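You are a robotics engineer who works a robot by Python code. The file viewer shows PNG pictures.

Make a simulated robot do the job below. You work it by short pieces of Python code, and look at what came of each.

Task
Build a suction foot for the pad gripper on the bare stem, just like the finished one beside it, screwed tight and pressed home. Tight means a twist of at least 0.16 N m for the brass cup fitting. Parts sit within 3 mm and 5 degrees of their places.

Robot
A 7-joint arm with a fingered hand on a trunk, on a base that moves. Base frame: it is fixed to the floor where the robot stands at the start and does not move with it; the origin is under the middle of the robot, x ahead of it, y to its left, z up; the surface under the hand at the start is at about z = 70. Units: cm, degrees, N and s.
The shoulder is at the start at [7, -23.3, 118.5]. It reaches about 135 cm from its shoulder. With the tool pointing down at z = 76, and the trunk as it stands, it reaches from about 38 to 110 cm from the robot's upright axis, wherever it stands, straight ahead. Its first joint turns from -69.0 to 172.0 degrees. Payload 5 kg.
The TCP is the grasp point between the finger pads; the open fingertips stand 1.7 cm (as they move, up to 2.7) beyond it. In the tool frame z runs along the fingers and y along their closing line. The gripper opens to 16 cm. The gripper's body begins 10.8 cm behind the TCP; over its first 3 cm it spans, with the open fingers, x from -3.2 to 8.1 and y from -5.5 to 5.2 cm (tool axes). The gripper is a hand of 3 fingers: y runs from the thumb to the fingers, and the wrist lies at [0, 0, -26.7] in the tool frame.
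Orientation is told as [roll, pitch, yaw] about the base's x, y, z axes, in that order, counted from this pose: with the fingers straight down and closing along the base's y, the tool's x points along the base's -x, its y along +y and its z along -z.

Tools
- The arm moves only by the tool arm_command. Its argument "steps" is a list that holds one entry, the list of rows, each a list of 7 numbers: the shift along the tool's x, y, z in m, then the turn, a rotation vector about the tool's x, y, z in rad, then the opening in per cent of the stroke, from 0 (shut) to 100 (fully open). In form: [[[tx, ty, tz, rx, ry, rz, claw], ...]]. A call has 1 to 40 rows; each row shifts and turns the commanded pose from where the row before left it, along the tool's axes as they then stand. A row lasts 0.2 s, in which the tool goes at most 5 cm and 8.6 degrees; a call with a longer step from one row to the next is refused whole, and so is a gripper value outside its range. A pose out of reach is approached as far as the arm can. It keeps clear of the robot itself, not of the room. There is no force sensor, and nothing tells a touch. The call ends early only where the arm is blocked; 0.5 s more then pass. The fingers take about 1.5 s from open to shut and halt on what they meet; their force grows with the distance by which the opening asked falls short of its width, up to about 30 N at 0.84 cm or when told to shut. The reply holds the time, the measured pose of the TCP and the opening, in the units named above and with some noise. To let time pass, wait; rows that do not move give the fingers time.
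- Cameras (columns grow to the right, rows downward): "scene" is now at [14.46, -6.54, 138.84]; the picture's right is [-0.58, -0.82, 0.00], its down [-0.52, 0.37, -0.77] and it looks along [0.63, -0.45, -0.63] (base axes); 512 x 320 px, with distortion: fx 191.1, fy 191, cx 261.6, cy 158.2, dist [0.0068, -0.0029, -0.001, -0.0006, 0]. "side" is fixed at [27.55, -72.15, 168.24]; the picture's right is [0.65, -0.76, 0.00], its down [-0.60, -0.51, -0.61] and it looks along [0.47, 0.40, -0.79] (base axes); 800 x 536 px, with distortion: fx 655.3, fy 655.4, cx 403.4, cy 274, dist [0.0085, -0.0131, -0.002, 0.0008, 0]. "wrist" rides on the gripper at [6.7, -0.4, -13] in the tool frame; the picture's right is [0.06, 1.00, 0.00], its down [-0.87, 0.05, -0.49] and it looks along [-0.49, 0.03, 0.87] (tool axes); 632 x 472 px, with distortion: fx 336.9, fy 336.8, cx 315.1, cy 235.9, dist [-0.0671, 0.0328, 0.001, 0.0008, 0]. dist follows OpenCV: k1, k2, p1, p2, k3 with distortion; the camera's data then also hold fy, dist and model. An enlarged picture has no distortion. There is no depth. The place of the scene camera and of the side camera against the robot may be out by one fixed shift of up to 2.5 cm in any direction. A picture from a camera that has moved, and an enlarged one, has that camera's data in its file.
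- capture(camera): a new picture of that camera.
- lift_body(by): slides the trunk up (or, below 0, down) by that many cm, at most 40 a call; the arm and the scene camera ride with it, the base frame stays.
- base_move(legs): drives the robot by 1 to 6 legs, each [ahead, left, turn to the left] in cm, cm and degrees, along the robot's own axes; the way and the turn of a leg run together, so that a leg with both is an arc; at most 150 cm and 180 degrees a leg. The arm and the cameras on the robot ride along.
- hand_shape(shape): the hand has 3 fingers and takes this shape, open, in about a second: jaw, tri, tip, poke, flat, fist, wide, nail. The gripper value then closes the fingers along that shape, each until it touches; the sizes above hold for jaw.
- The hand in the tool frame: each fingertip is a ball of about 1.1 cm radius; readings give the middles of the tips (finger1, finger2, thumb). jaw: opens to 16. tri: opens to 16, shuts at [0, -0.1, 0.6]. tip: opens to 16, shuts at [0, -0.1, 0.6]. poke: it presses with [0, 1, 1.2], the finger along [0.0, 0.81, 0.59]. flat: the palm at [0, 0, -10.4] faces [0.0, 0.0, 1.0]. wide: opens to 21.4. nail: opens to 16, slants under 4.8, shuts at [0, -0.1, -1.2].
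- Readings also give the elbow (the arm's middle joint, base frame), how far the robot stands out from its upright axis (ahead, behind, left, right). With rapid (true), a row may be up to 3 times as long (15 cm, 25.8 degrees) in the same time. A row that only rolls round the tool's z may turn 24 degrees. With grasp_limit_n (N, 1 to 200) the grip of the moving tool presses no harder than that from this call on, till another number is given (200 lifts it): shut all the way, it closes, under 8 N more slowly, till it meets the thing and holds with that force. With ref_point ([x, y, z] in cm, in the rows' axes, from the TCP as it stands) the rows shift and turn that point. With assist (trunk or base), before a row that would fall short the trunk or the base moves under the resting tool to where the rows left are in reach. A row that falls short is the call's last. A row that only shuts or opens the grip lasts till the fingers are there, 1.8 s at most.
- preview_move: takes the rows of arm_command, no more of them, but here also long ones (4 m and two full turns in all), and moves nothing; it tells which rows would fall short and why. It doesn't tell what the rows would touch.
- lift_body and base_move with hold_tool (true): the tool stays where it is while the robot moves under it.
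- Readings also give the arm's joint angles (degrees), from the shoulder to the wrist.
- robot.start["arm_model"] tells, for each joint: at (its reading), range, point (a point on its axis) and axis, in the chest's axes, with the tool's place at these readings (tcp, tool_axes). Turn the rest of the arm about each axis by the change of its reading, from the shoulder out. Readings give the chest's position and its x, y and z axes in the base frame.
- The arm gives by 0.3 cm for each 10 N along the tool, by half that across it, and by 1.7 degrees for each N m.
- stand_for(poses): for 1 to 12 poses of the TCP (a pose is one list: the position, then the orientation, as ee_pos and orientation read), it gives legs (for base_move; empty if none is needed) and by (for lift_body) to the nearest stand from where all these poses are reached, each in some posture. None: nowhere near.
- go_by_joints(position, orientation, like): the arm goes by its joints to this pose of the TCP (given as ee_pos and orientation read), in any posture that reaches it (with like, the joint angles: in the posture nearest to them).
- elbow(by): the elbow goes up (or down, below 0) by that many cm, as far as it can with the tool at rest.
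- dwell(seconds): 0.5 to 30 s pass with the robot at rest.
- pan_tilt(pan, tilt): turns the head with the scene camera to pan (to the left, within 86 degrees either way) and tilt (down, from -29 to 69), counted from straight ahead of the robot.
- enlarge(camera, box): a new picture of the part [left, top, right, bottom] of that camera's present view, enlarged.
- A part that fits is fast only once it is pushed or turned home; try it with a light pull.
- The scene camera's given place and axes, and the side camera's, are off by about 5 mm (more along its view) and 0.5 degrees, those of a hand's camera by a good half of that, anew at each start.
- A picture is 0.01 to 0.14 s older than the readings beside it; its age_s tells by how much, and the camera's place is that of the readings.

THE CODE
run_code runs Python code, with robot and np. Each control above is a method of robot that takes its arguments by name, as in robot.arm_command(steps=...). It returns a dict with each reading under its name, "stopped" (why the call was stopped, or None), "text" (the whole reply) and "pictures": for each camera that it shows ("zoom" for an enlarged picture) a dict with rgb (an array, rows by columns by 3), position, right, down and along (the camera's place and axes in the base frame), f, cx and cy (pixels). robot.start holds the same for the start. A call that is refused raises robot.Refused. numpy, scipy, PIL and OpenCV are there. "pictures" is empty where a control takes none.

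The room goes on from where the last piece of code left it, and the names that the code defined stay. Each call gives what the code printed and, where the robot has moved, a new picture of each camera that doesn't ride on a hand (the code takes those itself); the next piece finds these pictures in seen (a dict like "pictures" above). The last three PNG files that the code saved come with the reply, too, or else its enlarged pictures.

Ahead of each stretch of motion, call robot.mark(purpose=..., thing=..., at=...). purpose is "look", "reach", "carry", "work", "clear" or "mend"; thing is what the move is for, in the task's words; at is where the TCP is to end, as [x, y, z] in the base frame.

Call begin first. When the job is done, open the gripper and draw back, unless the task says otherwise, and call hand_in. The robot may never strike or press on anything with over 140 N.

Request:
begin()

```text
The code runs in /workdir/runs/start0.
t: 0.0
ee_pos: [78.93, 2.92, 114.19]
orientation: [0.0, 0.1, 0.0]
width: 15.99
shape: jaw
fingertips: [[1.48, 8.97, 0.6], [-1.54, 9.02, 0.67], [-0.12, -9.2, 0.55]]
joint angles: [126.4, 12.6, -108.6, 85.5, -83.7, 35.7, 69.0]
elbow: [52.21, -32.14, 150.65]
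trunk travel left (down, up): [-57.5, 36.5]
robot x, y, heading: [-0.09, 0.37, -0.2]
stands out: [85.1, 28.0, 28.0, 41.4]
chest position: [0.7, -0.27, 118.41]
chest axes: [[1.0, 0.0, -0.0048], [0.0, 1.0, 0.0021], [0.0048, -0.0021, 1.0]]
head pan, tilt: [-35.4, 39.0]
at 0 s; pictures: scene, side
```

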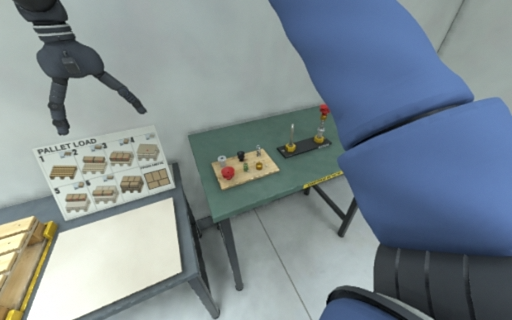

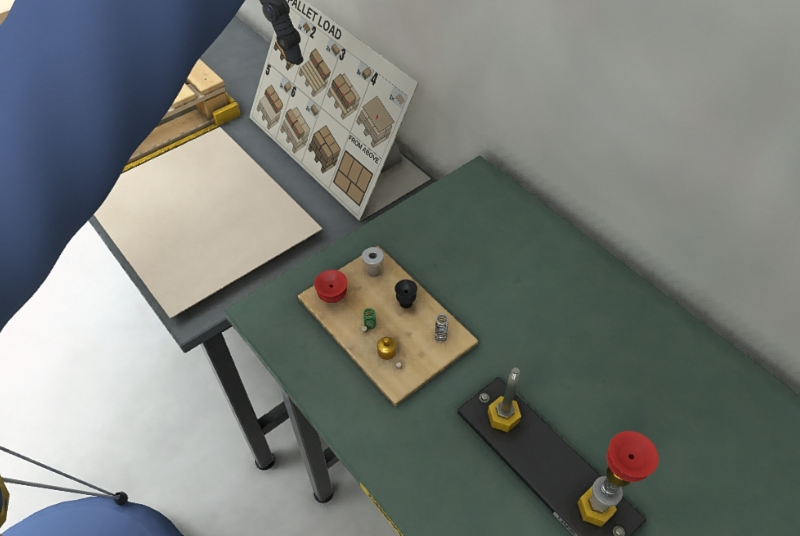

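```python
from PIL import Image
import json
def save(p,name):
    Image.fromarray(p['rgb']).save(name)
print({k:v for k,v in robot.start.items() if k not in('pictures',)})
for k,p in robot.start['pictures'].items():
    print(k,{a:b for a,b in p.items() if a!='rgb'})
z1=robot.enlarge(camera='side',box=[290,230,490,410])
z2=robot.enlarge(camera='side',box=[550,410,700,536])
z3=robot.enlarge(camera='scene',box=[270,95,345,165])
for i,z in enumerate([z1,z2,z3]):
    print({a:b for a,b in z['pictures']['zoom'].items() if a!='rgb'}, z['pictures']['zoom']['rgb'].shape)
    save(z['pictures']['zoom'],f'z{i}.png')
```

```text
{'stopped': None, 'text': 't: 0.0\nee_pos: [78.93, 2.92, 114.19]\norientation: [0.0, 0.1, 0.0]\nwidth: 15.99\nshape: jaw\nfingertips: [[1.48, 8.97, 0.6], [-1.54, 9.02, 0.67], [-0.12, -9.2, 0.55]]\njoint angles: [126.4, 12.6, -108.6, 85.5, -83.7, 35.7, 69.0]\nelbow: [52.21, -32.14, 150.65]\ntrunk travel left (down, up): [-57.5, 36.5]\nrobot x, y, heading: [-0.09, 0.37, -0.2]\nstands out: [85.1, 28.0, 28.0, 41.4]\nchest position: [0.7, -0.27, 118.41]\nchest axes: [[1.0, 0.0, -0.0048], [0.0, 1.0, 0.0021], [0.0048, -0.0021, 1.0]]\nhead pan, tilt: [-35.4, 39.0]', 't': 0.0, 'ee_pos': [78.93, 2.92, 114.19], 'orientation': [0.0, 0.1, 0.0], 'width': 15.99, 'shape': 'jaw', 'fingertips': [[1.48, 8.97, 0.6], [-1.54, 9.02, 0.67], [-0.12, -9.2, 0.55]], 'joint angles': [126.4, 12.6, -108.6, 85.5, -83.7, 35.7, 69.0], 'elbow': [52.21, -32.14, 150.65], 'trunk travel left (down, up)': [-57.5, 36.5], 'robot x, y, heading': [-0.09, 0.37, -0.2], 'stands out': [85.1, 28.0, 28.0, 41.4], 'chest position': [0.7, -0.27, 118.41], 'chest axes': [[1.0, 0.0, -0.0048], [0.0, 1.0, 0.0021], [0.0048, -0.0021, 1.0]], 'head pan, tilt': [-35.4, 39.0], 'arm_model': {'at': [126.35, 12.61, -108.63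, 85.51, -83.7, 35.72, 69.0], 'range': [[-66.0, 170.0], [-23.0, 147.0], [-147.0, 147.0], [2.0, 144.0], [-84.0, 84.0], [-115.0, 115.0], [-172.0, 172.0]], 'point': [[6.43, -14.28, 0.12], [6.43, -23.07, 0.13], [19.62, -26.73, 9.95], [51.75, -31.78, 32.35], [72.28, 5.5, 30.81], [77.48, 3.5, 23.21], [77.52, 3.48, 17.71]], 'axis': [[0.0, -1.0, 0.0021], [0.5966, -0.0017, -0.8025], [0.7832, -0.2171, 0.5827], [-0.5094, 0.3135, 0.8014], [0.7528, -0.2889, 0.5915], [0.3585, 0.9335, -0.0004], [0.0086, -0.0037, -1.0]], 'slides': [False, False, False, False, False, False, False], 'tcp': [77.71, 3.4, -3.46], 'tool_axes': [[-1.0, 0.0002, -0.0086], [0.0002, 1.0, -0.0037], [0.0086, -0.0037, -1.0]]}}
scene {'position': array([ 14.46,  -6.54, 138.84]), 'right': array([-0.579 , -0.8153,  0.0011]), 'down': array([-0.5173,  0.3664, -0.7734]), 'along': array([ 0.6302, -0.4484, -0.6339]), 'f': 191.1, 'cx': 261.6, 'cy': 158.2, 'fy': 191.0, 'dist': array([ 0.0068, -0.0029, -0.001 , -0.0006,  0.    ]), 'model': 'radial', 'age_s': 0.028}
wrist {'position': array([ 72.17,   2.44, 127.14]), 'right': array([-0.0611,  0.9982,  0.002 ]), 'down': array([0.8699, 0.0522, 0.4903]), 'along': array([ 0.4894,  0.0317, -0.8715]), 'f': 336.9, 'cx': 315.1, 'cy': 235.9, 'fy': 336.8, 'dist': array([-0.0671,  0.0328,  0.001 ,  0.0008,  0.    ]), 'model': 'radial', 'age_s': 0.049}
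side {'position': array([ 27.55, -72.15, 168.24]), 'right': array([ 0.6502, -0.7598,  0.    ]), 'down': array([-0.6009, -0.5142, -0.612 ]), 'along': array([ 0.465 ,  0.3979, -0.7908]), 'f': 655.3, 'cx': 403.4, 'cy': 274.0, 'fy': 655.4, 'dist': array([ 0.0085, -0.0131, -0.002 ,  0.0008,  0.    ]), 'model': 'radial', 'age_s': 0.022}
{'position': array([ 27.55, -72.15, 168.24]), 'right': array([ 0.6502, -0.7598,  0.    ]), 'down': array([-0.6009, -0.5142, -0.612 ]), 'along': array([ 0.465 ,  0.3979, -0.7908]), 'f': 1955.5, 'cx': 440.1, 'cy': 131.1, 'age_s': 0.022} (538, 800, 3)
{'position': array([ 27.55, -72.15, 168.24]), 'right': array([ 0.6502, -0.7598,  0.    ]), 'down': array([-0.6009, -0.5142, -0.612 ]), 'along': array([ 0.465 ,  0.3979, -0.7908]), 'f': 2791.4, 'cx': -543.1, 'cy': -579.9, 'age_s': 0.022} (538, 800, 3)
{'position': array([ 14.46,  -6.54, 138.84]), 'right': array([-0.579 , -0.8153,  0.0011]), 'down': array([-0.5173,  0.3664, -0.7734]), 'along': array([ 0.6302, -0.4484, -0.6339]), 'f': 873.7, 'cx': 46.1, 'cy': 288.5, 'age_s': 0.028} (320, 512, 3)
at 0 s; pictures: z0.png, z1.png, z2.png
```

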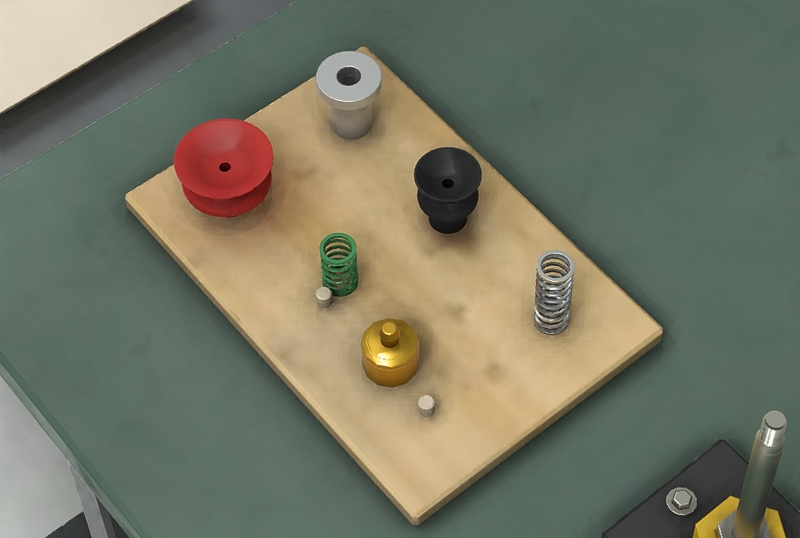

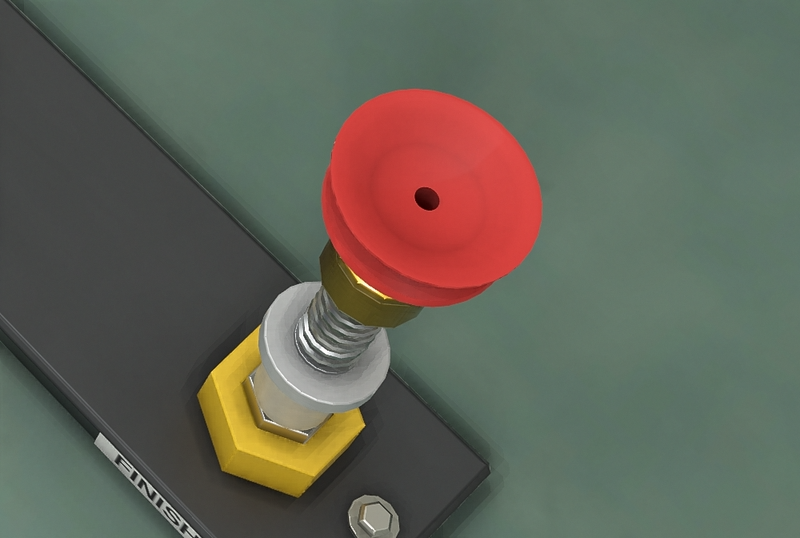

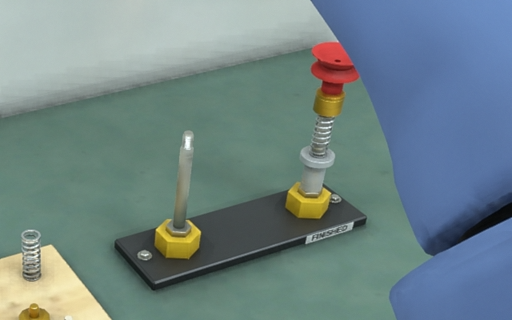

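```python
def zoom(cam,box,name=None):
    z=robot.enlarge(camera=cam,box=box)['pictures']['zoom']
    if name: save(z,name)
    return z
def up(p,name,k=2):
    im=Image.fromarray(p['rgb']); im.resize((im.width*k,im.height*k),Image.LANCZOS).save(name)
zs_fin=zoom('scene',[300,98,340,152]); up(zs_fin,'a.png',3)
zs_tray=zoom('scene',[208,143,284,192]); up(zs_tray,'b.png',2)
zs_stem=zoom('side',[455,355,555,440]); up(zs_stem,'c.png',1)
```

```text
at 0 s; pictures: a.png, b.png, c.png
```

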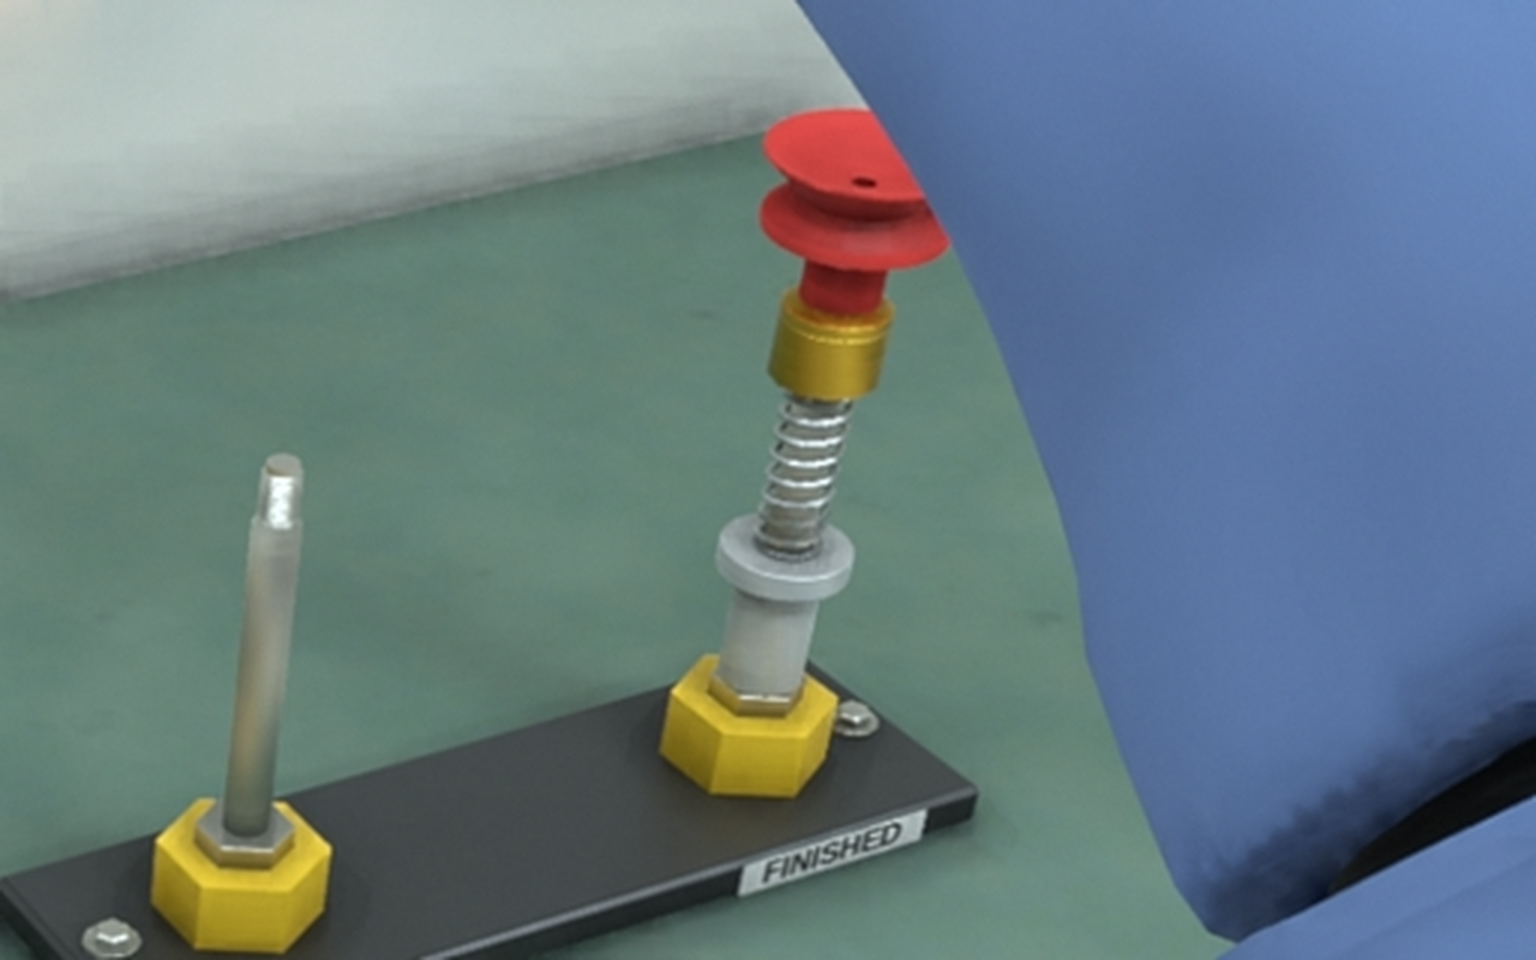

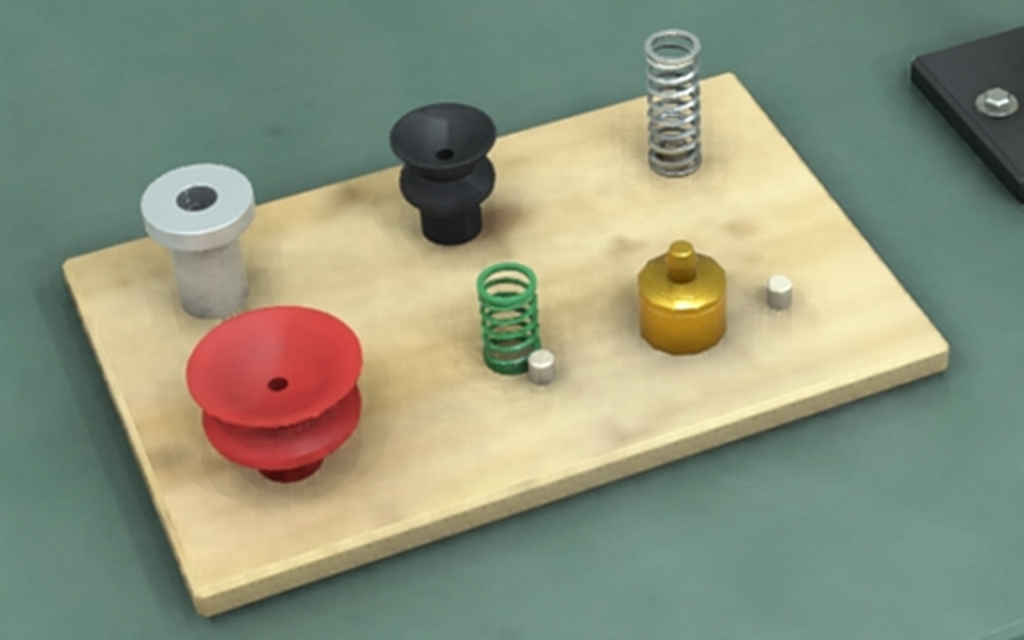

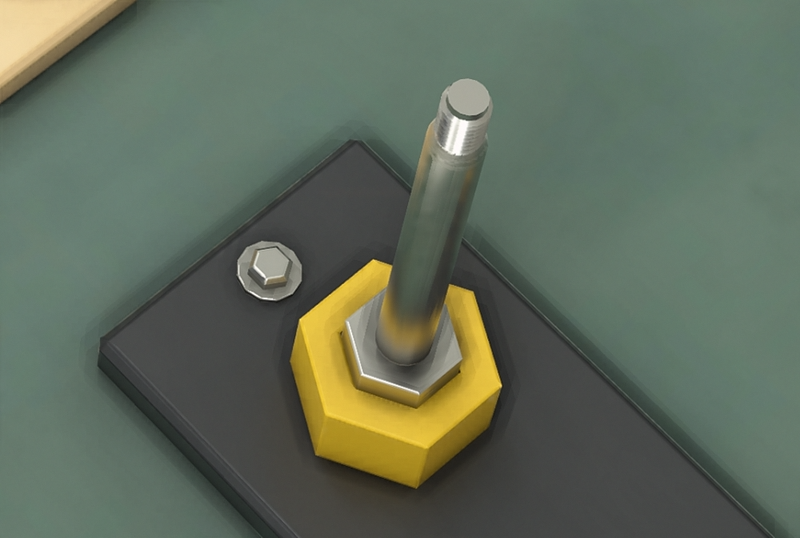

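```python
import cv2
def ray(p,u,v):
    f=p['f'];fy=p.get('fy',f)
    if 'dist' in p and p['dist'] is not None:
        K=np.array([[f,0,p['cx']],[0,fy,p['cy']],[0,0,1.]])
        x,y=cv2.undistortPoints(np.array([[[u,v]]],float),K,np.array(p['dist'],float))[0,0]
    else:
        x=(u-p['cx'])/f;y=(v-p['cy'])/fy
    d=x*np.array(p['right'])+y*np.array(p['down'])+np.array(p['along'])
    return np.array(p['position'],float),d/np.linalg.norm(d)
def proj(p,P):
    P=np.atleast_2d(np.array(P,float))-p['position']
    c=np.stack([P@p['right'],P@p['down'],P@p['along']],1)
    f=p['f'];fy=p.get('fy',f)
    K=np.array([[f,0,p['cx']],[0,fy,p['cy']],[0,0,1.]])
    d=np.array(p['dist'],float) if 'dist' in p else np.zeros(5)
    return cv2.projectPoints(c,np.zeros(3),np.zeros(3),K,d)[0][:,0,:]
def tri(rays):
    A=np.zeros((3,3));b=np.zeros(3)
    for o,d in rays:
        M=np.eye(3)-np.outer(d,d);A+=M;b+=M@o
    P=np.linalg.solve(A,b)
    return P,[round(float(np.linalg.norm(np.cross(P-o,d))),3) for o,d in rays]
def onz(r,z):
    o,d=r;return o+d*(z-o[2])/d[2]
S0=z1['pictures']['zoom'];S1=z2['pictures']['zoom'];C2=z3['pictures']['zoom']
def sc(u,v,k): return ((u+.5)/k-.5,(v+.5)/k-.5)
pts={
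'sleeve_top':((S0,349,76),(zs_tray,*sc(197,198,2))),
'redhole':((S0,225,167),(zs_tray,*sc(278,383,2))),
'blackhole':((S0,448,184),(zs_tray,*sc(445,154,2))),
'spring_top':((S0,555,266),(zs_tray,*sc(672,45,2))),
'green_top':((S0,338,247),(zs_tray,*sc(507,280,2))),
'brass_top':((S0,390,328),(zs_tray,*sc(681,248,2))),
'peg1':((S0,323,294),(zs_tray,*sc(541,357,2))),
'peg2':((S0,426,402),(zs_tray,*sc(779,284,2))),
'trayc1':((S0,126,196),(zs_tray,*sc(199,599,2))),
'trayc2':((S0,415,516),(zs_tray,*sc(947,346,2))),
'trayc3':((S0,662,329),(zs_tray,*sc(730,73,2))),
'trayc4':((S0,364,47),(zs_tray,*sc(65,263,2))),
'stem_top':((zs_stem,468,98),(zs_fin,*sc(283,464,3))),
'bolt1':((zs_stem,270,262),(zs_fin,*sc(113,933,3))),
'bolt2':((S1,375,515),(zs_fin,*sc(855,713,3))),
'finhole':((S1,427,198),(zs_fin,*sc(864,182,3))),
}
P0={}
for k,v in pts.items():
    P,e=tri([ray(*a) for a in v]);P0[k]=P;print(k,P.round(2),e)
print(robot.start['pictures']['wrist']['rgb'].shape)
save(robot.start['pictures']['wrist'],'w.png')
```

```text
sleeve_top [ 72.27 -27.66  90.67] [0.546, 0.546]
redhole [ 64.51 -26.26  89.63] [0.524, 0.524]
blackhole [ 70.82 -35.51  89.77] [0.577, 0.577]
spring_top [ 69.36 -43.3   91.68] [0.602, 0.602]
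green_top [ 64.48 -33.9   89.77] [0.585, 0.585]
brass_top [ 62.57 -38.91  89.91] [0.612, 0.612]
peg1 [ 63.03 -34.11  87.57] [0.552, 0.552]
peg2 [ 61.61 -41.92  87.63] [0.645, 0.645]
trayc1 [ 61.43 -21.72  86.24] [0.567, 0.567]
trayc2 [ 57.15 -45.06  86.71] [0.679, 0.679]
trayc3 [ 72.42 -47.75  86.88] [0.695, 0.695]
trayc4 [ 76.71 -24.53  86.5 ] [0.583, 0.583]
stem_top [ 64.76 -57.55  99.85] [0.632, 0.632]
bolt1 [ 65.4  -53.95  87.46] [0.769, 0.769]
bolt2 [ 61.15 -76.61  87.82] [0.942, 0.942]
finhole [ 61.85 -73.02 103.86] [0.711, 0.711]
(472, 632, 3)
at 0 s; pictures: w.png
```

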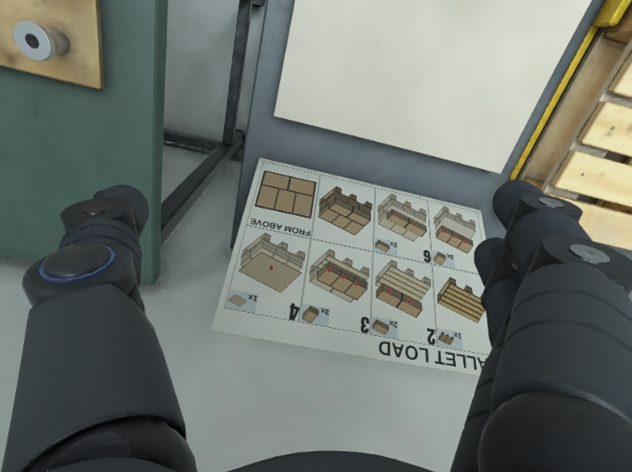

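```python
from scipy.spatial.transform import Rotation as Rot, Slerp
R0=np.diag([-1.,1,-1])
def Rof(o): return Rot.from_euler('xyz',o,degrees=True).as_matrix()@R0
def oof(R): return Rot.from_matrix(R@R0.T).as_euler('xyz',degrees=True)
def mkrows(p,R,poses):
    rows=[]
    for (q,Q,w) in poses:
        t=R.T@(np.array(q)-p)/100
        r=Rot.from_matrix(R.T@Q).as_rotvec()
        rows.append([*map(float,t),*map(float,r),float(np.clip(w,0,100))])
        p=np.array(q,float);R=Q
    return rows
p_now=np.array(robot.start['ee_pos']);R_now=Rof(robot.start['orientation'])
for yaw in (0,-45,-90,45):
    rows=mkrows(p_now,R_now,[([72.3,-27.7,104],Rof([0,0,yaw]),40),([72.3,-27.7,90],Rof([0,0,yaw]),40),([72.3,-27.7,106],Rof([0,0,yaw]),40),([64.8,-57.5,106],Rof([0,0,yaw]),40),([64.8,-57.5,93],Rof([0,0,yaw]),40)])
    r=robot.preview_move(steps=[rows]); print(yaw,r['text'])
print(robot.stand_for(poses=[[72.3,-27.7,90,0,0,0],[64.8,-57.5,106,0,0,0],[64.8,-57.5,93,0,0,0],[62.5,-39,88,0,0,0]]))
zh=zoom('scene',[10,0,170,145]);up(zh,'a.png',2)
```

```text
0 would fall short: row 4 (row 4: joint 3, 5 at its end (1 is at the shoulder); short by 1.5 cm and 0.0 degrees; another posture of the arm reaches the last pose; with assist the robot looks for a place from which the rows are in reach)
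fingertips at the last pose, as now bent (base frame): [[63.1, -48.4, 92.4], [66.1, -48.4, 92.4], [64.6, -66.6, 92.6]]
-45 would fall short: row 4 (row 4: joint 3, 5 at its end (1 is at the shoulder); short by 1.5 cm and 0.0 degrees; another posture of the arm reaches the last pose; with assist the robot looks for a place from which the rows are in reach)
fingertips at the last pose, as now bent (base frame): [[69.9, -50.0, 92.4], [72.0, -52.1, 92.4], [58.1, -63.9, 92.6]]
-90 would fall short: row 4 (row 4: joint 3, 5 at its end (1 is at the shoulder); short by 1.3 cm and 0.0 degrees; another posture of the arm reaches the last pose; with assist the robot looks for a place from which the rows are in reach)
fingertips at the last pose, as now bent (base frame): [[73.6, -55.9, 92.5], [73.6, -58.9, 92.5], [55.4, -57.4, 92.6]]
45 would fall short: row 4 (row 4: joint 3, 5 at its end (1 is at the shoulder); short by 1.5 cm and 0.0 degrees; another posture of the arm reaches the last pose; with assist the robot looks for a place from which the rows are in reach)
fingertips at the last pose, as now bent (base frame): [[57.2, -52.1, 92.4], [59.3, -50.0, 92.4], [71.1, -63.9, 92.7]]
{'stopped': None, 'text': 'legs: []\nby: 0.0', 'legs': [], 'by': 0.0, 'pictures': {}}
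at 0 s; pictures: scene, side, a.png
```

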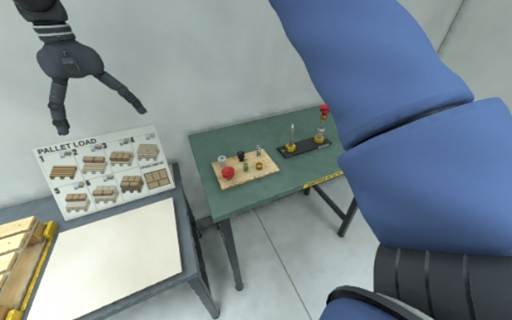

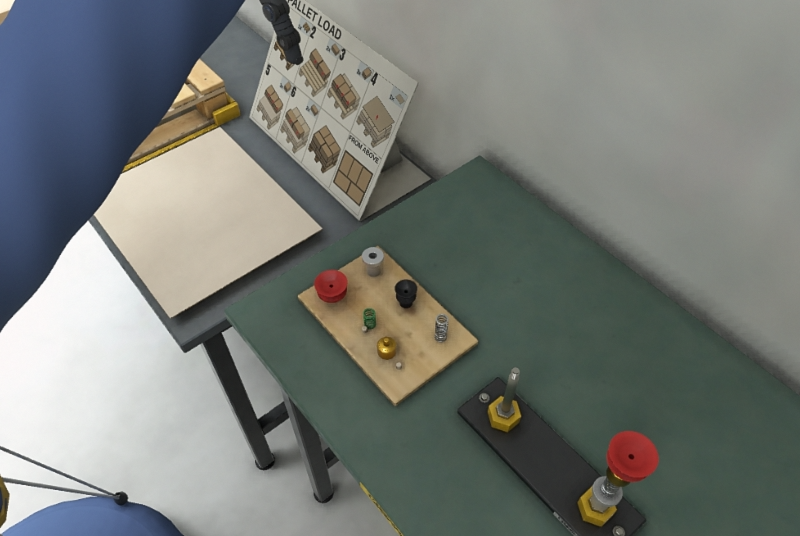

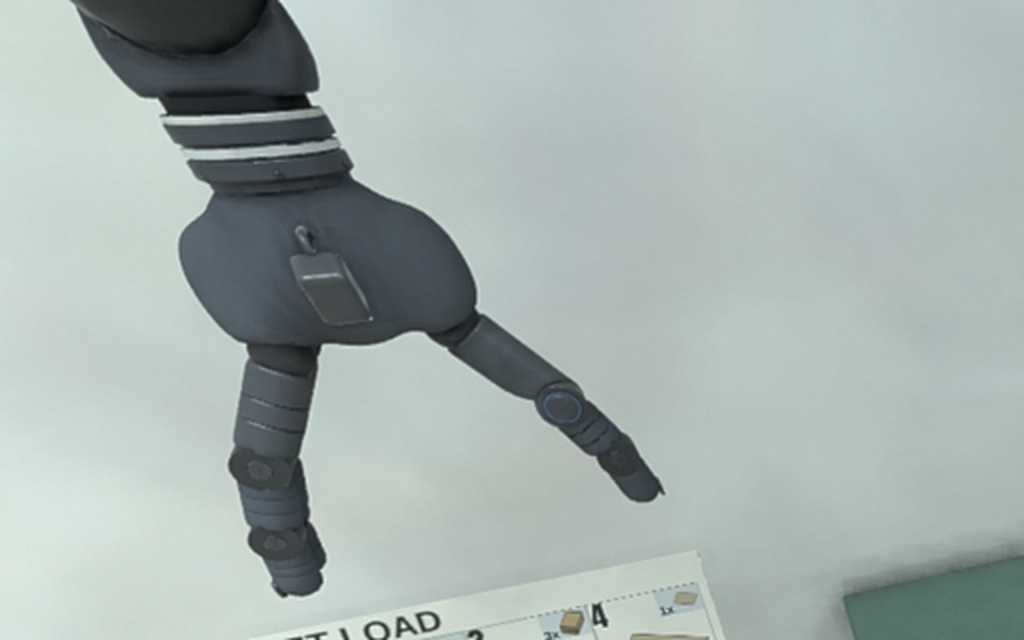

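```python
from scipy.optimize import least_squares, minimize
AM=robot.start['arm_model']
q0=np.array(AM['at']);QR=np.array(AM['range']);PT=np.array(AM['point']);AX=np.array(AM['axis']);AX/=np.linalg.norm(AX,axis=1)[:,None]
T0=np.array(AM['tcp']);RT0=np.array(AM['tool_axes']).T
def fk(q,chest=None,cax=None):
    R=np.eye(3);t=np.zeros(3);js=[]
    for i in range(7):
        js.append(R@PT[i]+t)
        Ri=Rot.from_rotvec(AX[i]*np.radians(q[i]-q0[i])).as_matrix()
        t=t+R@(PT[i]-Ri@PT[i]);R=R@Ri
    p=R@T0+t;Q=R@RT0;js=np.array(js)
    if chest is not None:
        C=np.eye(3) if cax is None else np.array(cax).T
        return C@p+chest,C@Q,js@C.T+chest
    return p,Q,js
print(fk(q0,np.array(robot.start['chest position']),robot.start['chest axes']))
mid=QR.mean(1);half=(QR[:,1]-QR[:,0])/2
def ik(p,R,chest,qi,w=0.3):
    def f(q):
        a,Q,_=fk(q,chest)
        return np.r_[(a-p)*10,Rot.from_matrix(Q@R.T).as_rotvec()*500,w*((q-mid)/half)[:6]**3]
    s=least_squares(f,np.clip(qi,QR[:,0]+.1,QR[:,1]-.1),bounds=(QR[:,0],QR[:,1]))
    a,Q,js=fk(s.x,chest)
    return s.x,np.linalg.norm(a-p),js[3]
for dz in (0,10,20,30):
    ch=np.array([0.7,-0.27,118.41+dz]);print('dz',dz)
    q=q0
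    for p in ([72.3,-27.7,90],[62.5,-39,88],[64.8,-57.5,107],[64.8,-57.5,100],[64.8,-57.5,93]):
        q,e,el=ik(np.array(p),Rof([0,0,0]),ch,q);print(p,q.round(0),round(e,2),el.round(0))
```

```text
(array([ 78.393392,   3.137266, 114.584132]), array([[-1.00004128e+00,  1.82240000e-04,  3.80000000e-03],
       [ 2.18060000e-04,  1.00000777e+00, -1.60000000e-03],
       [-3.79958000e-03, -1.60096000e-03, -1.00004905e+00]]), array([[  7.130576, -14.550252, 118.469148],
       [  7.130624, -23.340273, 118.460689],
       [ 20.36776 , -27.020895, 128.209691],
       [ 52.60528 , -32.117935, 150.444862],
       [ 73.127888,   5.165299, 148.884606],
       [ 78.291408,   3.181259, 141.255446],
       [ 78.305008,   3.172809, 135.755212]]))
dz 0
[72.3, -27.7, 90] [ 121.   42. -126.  111.  -69.   16.   64.] 0.0 [ 46. -59. 139.]
[62.5, -39, 88] [ 124.   59. -128.  121.  -75.   10.   58.] 0.0 [ 35. -70. 134.]
[64.8, -57.5, 107] [ 152.   60. -147.  104.  -84.   26.   31.] 0.84 [ 24. -71. 144.]
[64.8, -57.5, 100] [ 145.   64. -142.  106.  -84.   20.   32.] 0.0 [ 25. -73. 138.]
[64.8, -57.5, 93] [ 134.   68. -134.  107.  -83.   14.   33.] 0.0 [ 26. -75. 133.]
dz 10
[72.3, -27.7, 90] [ 110.   43. -123.  109.  -68.    8.   63.] 0.0 [ 48. -60. 142.]
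[62.5, -39, 88] [ 110.   60. -123.  119.  -72.    1.   57.] 0.0 [ 37. -70. 137.]
[64.8, -57.5, 107] [ 140.   66. -139.  106.  -84.   17.   33.] 0.0 [ 25. -74. 146.]
[64.8, -57.5, 100] [ 129.   69. -132.  107.  -82.   11.   33.] 0.0 [ 26. -75. 141.]
[64.8, -57.5, 93] [ 117.   71. -125.  106.  -79.    6.   33.] 0.0 [ 27. -75. 137.]
dz 20
[72.3, -27.7, 90] [  98.   43. -119.  106.  -66.    0.   61.] 0.0 [ 50. -60. 143.]
[62.5, -39, 88] [  95.   60. -116.  115.  -69.   -7.   53.] 0.0 [ 38. -70. 140.]
[64.8, -57.5, 107] [ 124.   70. -129.  107.  -81.    9.   33.] 0.0 [ 26. -75. 149.]
[64.8, -57.5, 100] [ 112.   71. -122.  106.  -78.    4.   33.] 0.0 [ 27. -76. 145.]
[64.8, -57.5, 93] [ 100.   72. -116.  104.  -74.   -0.   31.] 0.0 [ 28. -76. 141.]
dz 30
[72.3, -27.7, 90] [  87.   43. -114.  100.  -64.   -7.   56.] 0.0 [ 50. -59. 145.]
[62.5, -39, 88] [  80.   59. -109.  109.  -65.  -13.   48.] 0.0 [ 39. -69. 142.]
[64.8, -57.5, 107] [ 107.   72. -119.  105.  -76.    2.   32.] 0.0 [ 28. -76. 153.]
[64.8, -57.5, 100] [  95.   71. -113.  102.  -72.   -2.   30.] 0.0 [ 28. -75. 149.]
[64.8, -57.5, 93] [  84.   70. -107.   99.  -68.   -5.   28.] 0.0 [ 29. -75. 145.]
at 0 s; pictures: none, as the robot has not moved
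```

```python
sd=robot.start['pictures']['side'];scn=robot.start['pictures']['scene']
print('table edge',onz(ray(sd,226,311),85).round(1),onz(ray(sd,400,530),85).round(1),onz(ray(sd,481,157),85).round(1))
print('legs/floor',onz(ray(scn,239,290),0).round(1),onz(ray(scn,341,236),0).round(1),onz(ray(scn,305,193),0).round(1))
def segdist(a,b,c,d):
    s=np.linspace(0,1,60)
    A=a+(b-a)*s[:,None];B=c+(d-c)*s[:,None]
    return np.linalg.norm(A[:,None]-B[None],axis=2).min()
for by in (0,-15,-25,-35):
  for dz in (5,10,15,20):
    ch=np.array([0.7,-0.27+by,118.41+dz]);out=[]
    q=q0
    for p in ([72.3,-27.7,90],[72.3,-27.7,106],[62.5,-39,88],[64.8,-57.5,110],[64.8,-57.5,100]):
        q,e,el=ik(np.array(p),Rof([0,0,0]),ch,q);out.append(int(q[4]))
    _,_,js=fk(q,ch)
    tgt=np.array([64.8,-57.5,99])
    print(by,dz,'j5',out,q.round(0),'el',js[3].round(0),'clear',round(segdist(sd['position'],tgt,js[1],js[3]),1),round(segdist(sd['position'],tgt,js[3],js[5]),1))
```

```text
table edge [ 53.3 -14.2  85. ] [ 45.9 -55.9  85. ] [106.8 -23.3  85. ]
legs/floor [ 55.1 -18.4  -0. ] [ 40.6 -99.9   0. ] [  86.9 -108.1    0. ]
0 5 j5 [-68, -70, -73, -83, -83] [ 137.   68. -136.  106.  -84.   15.   33.] el [ 25. -74. 139.] clear 17.0 0.6
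0 10 j5 [-67, -70, -71, -83, -82] [ 129.   69. -132.  107.  -82.   11.   33.] el [ 26. -75. 141.] clear 16.0 1.0
0 15 j5 [-66, -69, -70, -83, -80] [ 121.   71. -127.  106.  -80.    7.   33.] el [ 27. -75. 143.] clear 14.7 1.3
0 20 j5 [-66, -68, -68, -82, -77] [ 112.   71. -122.  106.  -78.    4.   33.] el [ 27. -76. 145.] clear 13.3 1.6
-15 5 j5 [-64, -66, -67, -79, -77] [ 133.   58. -132.  117.  -77.   17.   52.] el [ 32. -85. 144.] clear 15.8 6.2
-15 10 j5 [-64, -65, -67, -78, -75] [ 126.   60. -129.  117.  -76.   13.   53.] el [ 33. -85. 145.] clear 14.4 6.9
-15 15 j5 [-64, -65, -66, -77, -74] [ 119.   61. -127.  116.  -75.    8.   52.] el [ 34. -86. 147.] clear 13.0 7.6
-15 20 j5 [-63, -64, -65, -75, -73] [ 112.   61. -124.  115.  -73.    4.   52.] el [ 35. -86. 148.] clear 11.4 8.1
-25 5 j5 [-62, -63, -64, -74, -72] [ 130.   50. -128.  120.  -73.   18.   64.] el [ 38. -90. 146.] clear 15.8 9.3
-25 10 j5 [-62, -63, -64, -73, -71] [ 124.   51. -127.  120.  -72.   13.   65.] el [ 40. -90. 148.] clear 14.3 10.0
-25 15 j5 [-62, -63, -64, -72, -70] [ 118.   52. -125.  120.  -71.    9.   64.] el [ 41. -91. 149.] clear 12.7 10.6
-25 20 j5 [-62, -62, -64, -71, -69] [ 111.   52. -123.  119.  -70.    4.   64.] el [ 42. -91. 150.] clear 11.2 11.1
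-35 5 j5 [-61, -62, -62, -70, -68] [ 127.   41. -124.  122.  -69.   19.   76.] el [ 44. -93. 149.] clear 17.0 11.5
-35 10 j5 [-62, -62, -62, -69, -68] [ 122.   42. -124.  122.  -68.   14.   76.] el [ 46. -93. 150.] clear 15.4 12.0
-35 15 j5 [-62, -61, -62, -68, -67] [ 116.   42. -123.  121.  -67.    9.   75.] el [ 47. -93. 151.] clear 13.9 12.5
-35 20 j5 [-62, -61, -62, -68, -66] [ 111.   42. -122.  120.  -67.    5.   75.] el [ 49. -94. 152.] clear 12.4 12.8
at 0 s; pictures: none, as the robot has not moved
```

```python
LOG=[]
def show(r):
    print({k:r[k] for k in ('t','stopped','ee_pos','orientation','width','fingertips','joint angles') if k in r})
robot.mark(purpose='reach',thing='grey flanged sleeve',at=[78.9,-27.1,114.2])
r=robot.base_move(legs=[[0,-30,0]]);print(r['text'])
c=robot.capture(camera='wrist');print(c['text']);W0=c['pictures']['wrist'];print({a:b for a,b in W0.items() if a!='rgb'})
up(W0,'w.png',2)
```

```text
t: 2.4
ee_pos: [78.76, -27.05, 114.25]
orientation: [0.0, 0.1, -0.1]
width: 16.0
shape: jaw
fingertips: [[1.53, 8.96, 0.54], [-1.46, 8.99, 0.61], [-0.12, -9.2, 0.55]]
joint angles: [126.3, 12.5, -108.6, 85.5, -83.7, 35.8, 69.1]
elbow: [52.35, -62.36, 150.44]
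trunk travel left (down, up): [-57.5, 36.5]
robot x, y, heading: [-0.03, -29.64, -0.2]
stands out: [85.1, 28.0, 28.0, 41.1]
chest position: [0.54, -30.18, 118.32]
chest axes: [[1.0, -0.0025, -0.0048], [0.0025, 1.0, 0.001], [0.0048, -0.001, 1.0]]
head pan, tilt: [-35.4, 39.0]
taken
{'position': array([ 72.06, -27.33, 127.2 ]), 'right': array([-6.130e-02,  9.981e-01, -7.000e-04]), 'down': array([0.8703, 0.0538, 0.4895]), 'along': array([ 0.4886,  0.0294, -0.872 ]), 'f': 336.9, 'cx': 315.1, 'cy': 235.9, 'fy': 336.8, 'dist': array([-0.0671,  0.0328,  0.001 ,  0.0008,  0.    ]), 'model': 'radial', 'age_s': 0.053}
at 2 s; pictures: scene, side, w.png
```

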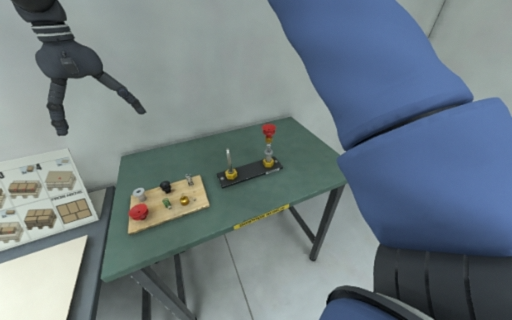

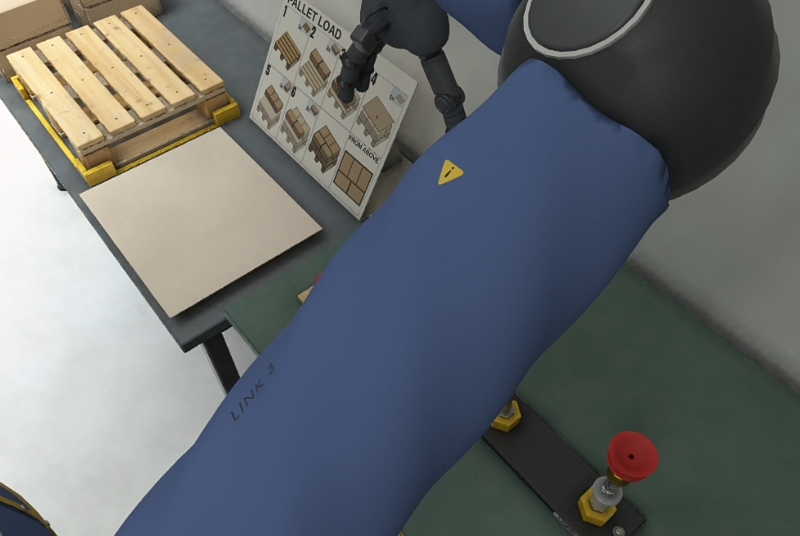

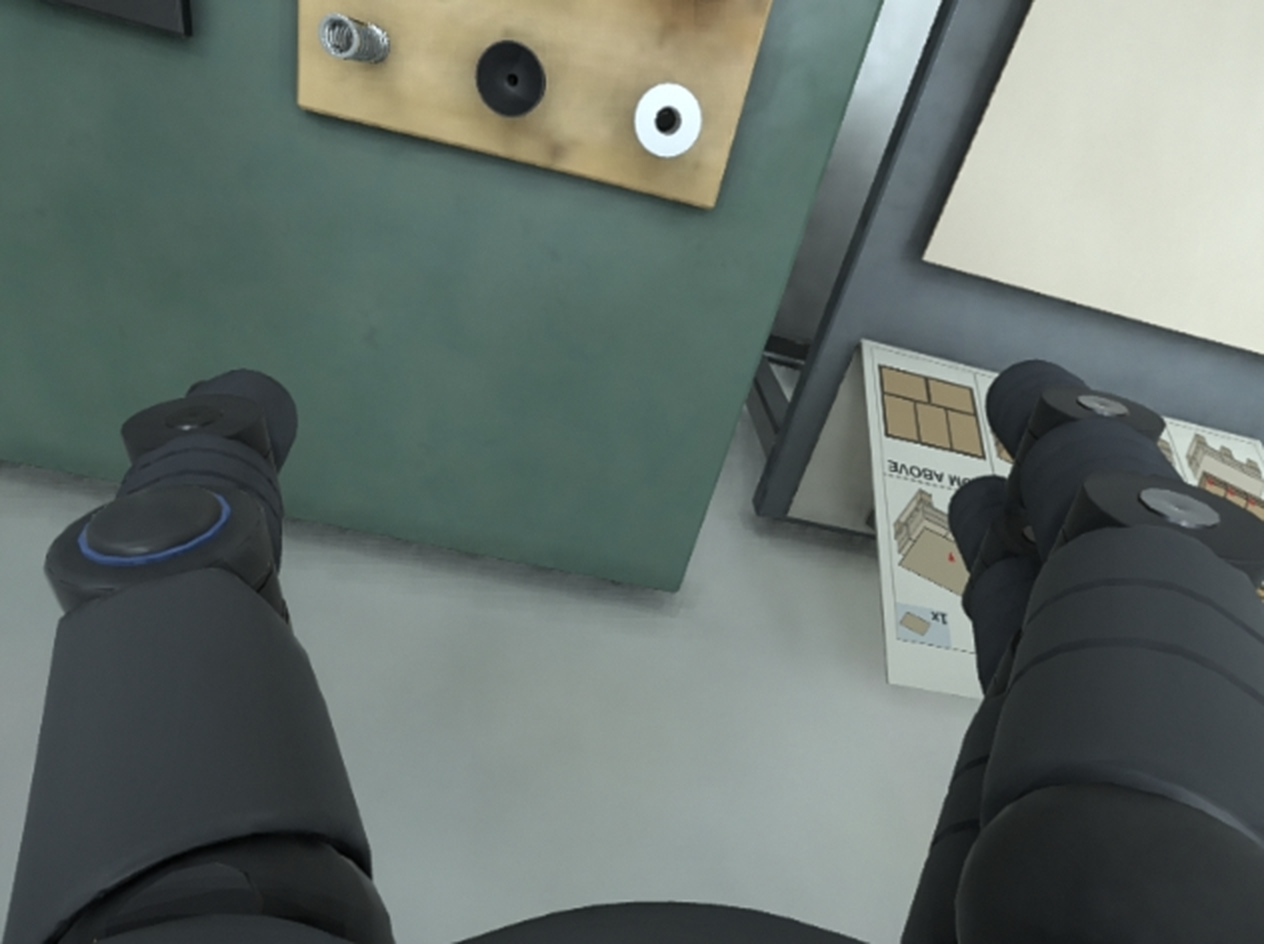

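```python
def wz(box,name=None):
    z=robot.enlarge(camera='wrist',box=box)
    p=z['pictures']['zoom']
    if name: save(p,name)
    return p
A1=wz([280,20,385,99],'a.png')
A2=zoom('scene',[122,168,214,238]);up(A2,'b.png',3)
A3=zoom('scene',[210,118,290,192]);up(A3,'c.png',3)
print({a:b for a,b in A1.items() if a!='rgb'},A1['rgb'].shape)
print({a:b for a,b in A2.items() if a!='rgb'})
```

```text
{'position': array([ 72.06, -27.33, 127.2 ]), 'right': array([-6.130e-02,  9.981e-01, -7.000e-04]), 'down': array([0.8703, 0.0538, 0.4895]), 'along': array([ 0.4886,  0.0294, -0.872 ]), 'f': 1911.6, 'cx': 215.1, 'cy': 1258.6, 'age_s': 0.053} (472, 632, 3)
{'position': array([ 14.44, -36.47, 138.84]), 'right': array([-0.581 , -0.8139,  0.002 ]), 'down': array([-0.5164,  0.3668, -0.7738]), 'along': array([ 0.629 , -0.4506, -0.6334]), 'f': 873.7, 'cx': 682.5, 'cy': -45.0, 'age_s': 0.031}
at 2 s; pictures: a.png, b.png, c.png
```

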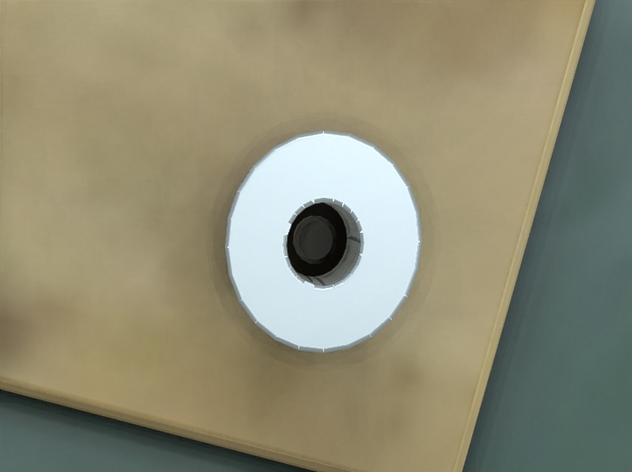

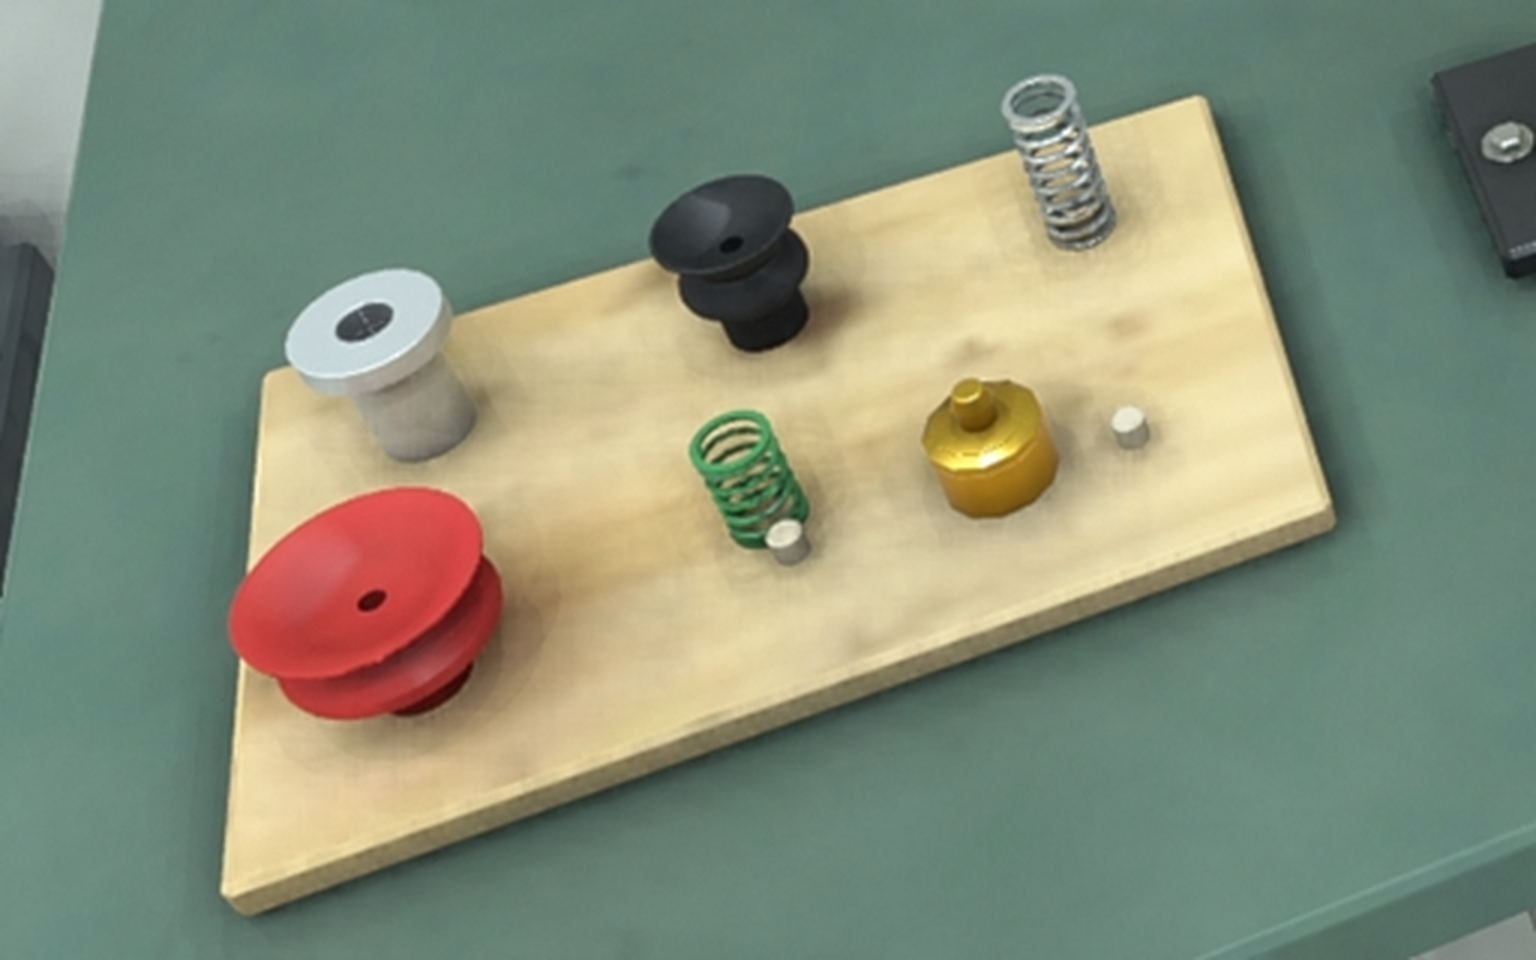

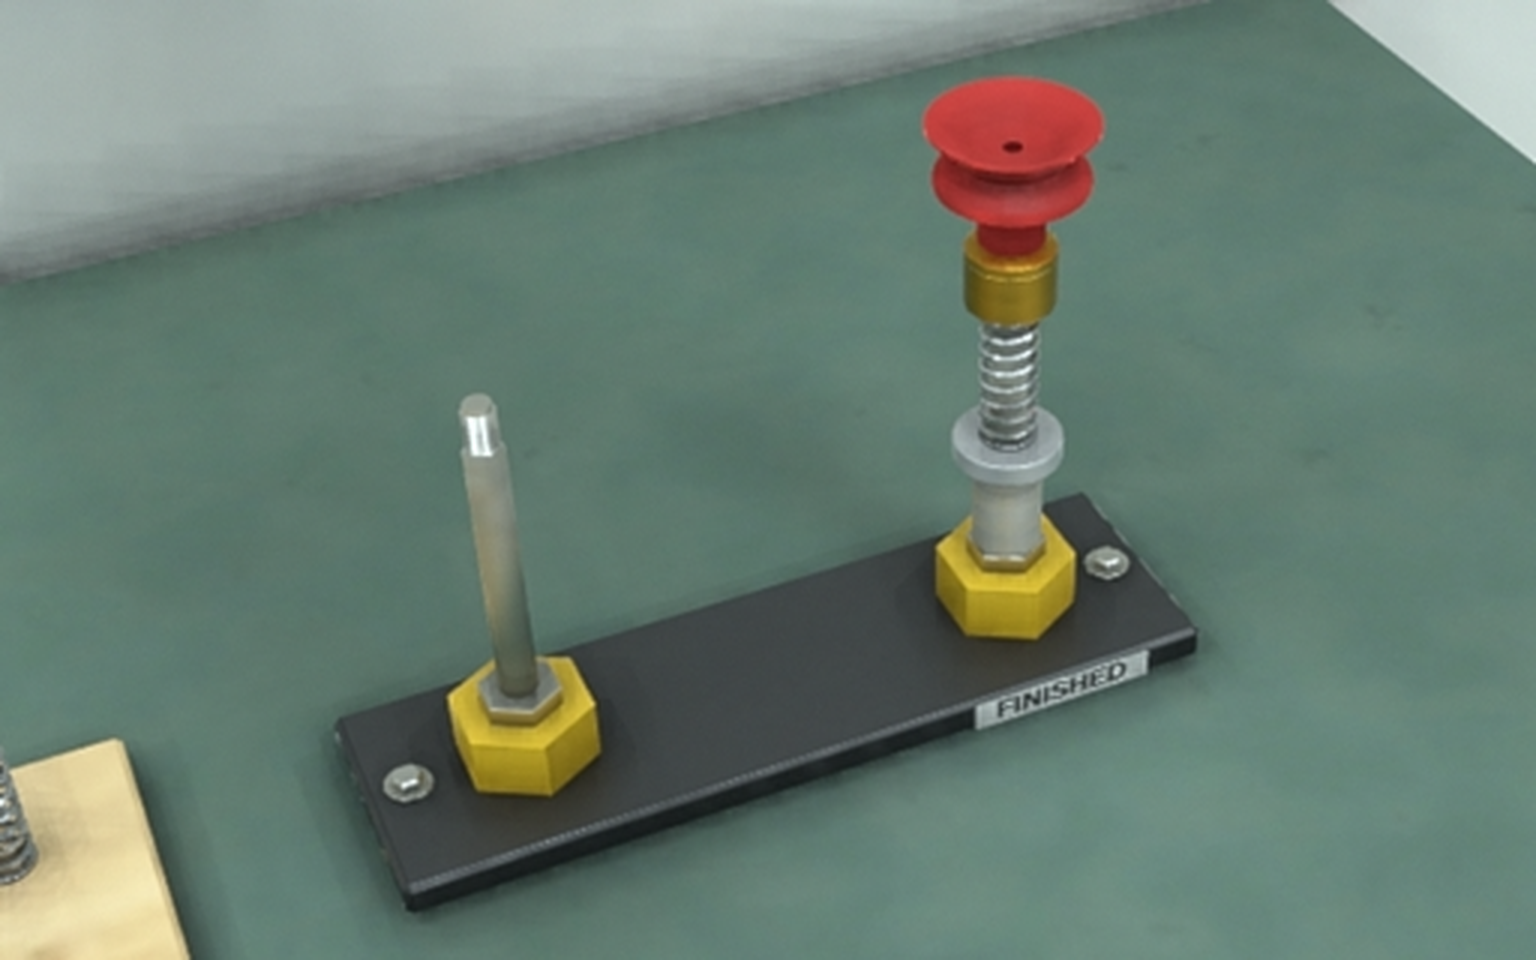

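```python
Ws=robot.start['pictures']['wrist']
Image.fromarray(Ws['rgb'][0:100,0:120]).resize((960,800),Image.BICUBIC).save('a.png')
pts2={
'sleeve_top':(A2,*sc(364,321,3)),'redhole':(A2,*sc(372,600,3)),'blackhole':(A2,*sc(731,245,3)),'spring_top':(A2,*sc(1040,100,3)),
'green_top':(A2,*sc(731,442,3)),'brass_top':(A2,*sc(967,390,3)),'peg1':(A2,*sc(785,532,3)),'peg2':(A2,*sc(1127,418,3)),
'trayc1':(A2,*sc(224,892,3)),'trayc2':(A2,*sc(1329,499,3)),'trayc3':(A2,*sc(1202,96,3)),'trayc4':(A2,*sc(266,374,3)),
'stem_top':(A3,*sc(477,405,3)),'bolt1':(A3,*sc(408,777,3)),'bolt2':(A3,*sc(1107,557,3)),'finhole':(A3,*sc(1012,147,3))}
for k in pts2:
    P,e=tri([ray(*pts2[k]),ray(*pts[k][1])]);print(k,P.round(2),e)
print('wrist',tri([ray(A1,323.5,243.5),ray(Ws,32,41)]))
print('wrist c4',tri([ray(W0,*sc(712,208,2)),ray(Ws,102,88)]))
```

```text
sleeve_top [ 71.95 -27.89  90.34] [0.036, 0.036]
redhole [ 64.11 -26.44  89.4 ] [0.03, 0.03]
blackhole [ 70.38 -35.71  89.48] [0.022, 0.022]
spring_top [ 68.94 -43.54  91.32] [0.003, 0.003]
green_top [ 63.95 -34.07  89.53] [0.007, 0.007]
brass_top [ 62.   -39.05  89.76] [0.046, 0.046]
peg1 [ 62.62 -34.3   87.32] [0.035, 0.035]
peg2 [ 61.06 -42.09  87.46] [0.063, 0.063]
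trayc1 [ 61.   -21.9   86.13] [0.126, 0.126]
trayc2 [ 56.67 -45.3   86.46] [0.098, 0.098]
trayc3 [ 72.01 -48.08  86.42] [0.018, 0.018]
trayc4 [ 76.44 -24.79  86.11] [0.056, 0.056]
stem_top [ 64.14 -57.65  99.64] [0.004, 0.004]
bolt1 [ 64.79 -54.21  87.15] [0.045, 0.045]
bolt2 [ 60.25 -76.73  87.66] [0.069, 0.069]
finhole [ 61.07 -72.98 103.71] [0.015, 0.015]
wrist (array([ 72.80238256, -25.43086577,  89.76823457]), [0.017, 0.017])
wrist c4 (array([ 77.35741031, -22.22409166,  85.21417083]), [0.042, 0.042])
at 2 s; pictures: a.png
```

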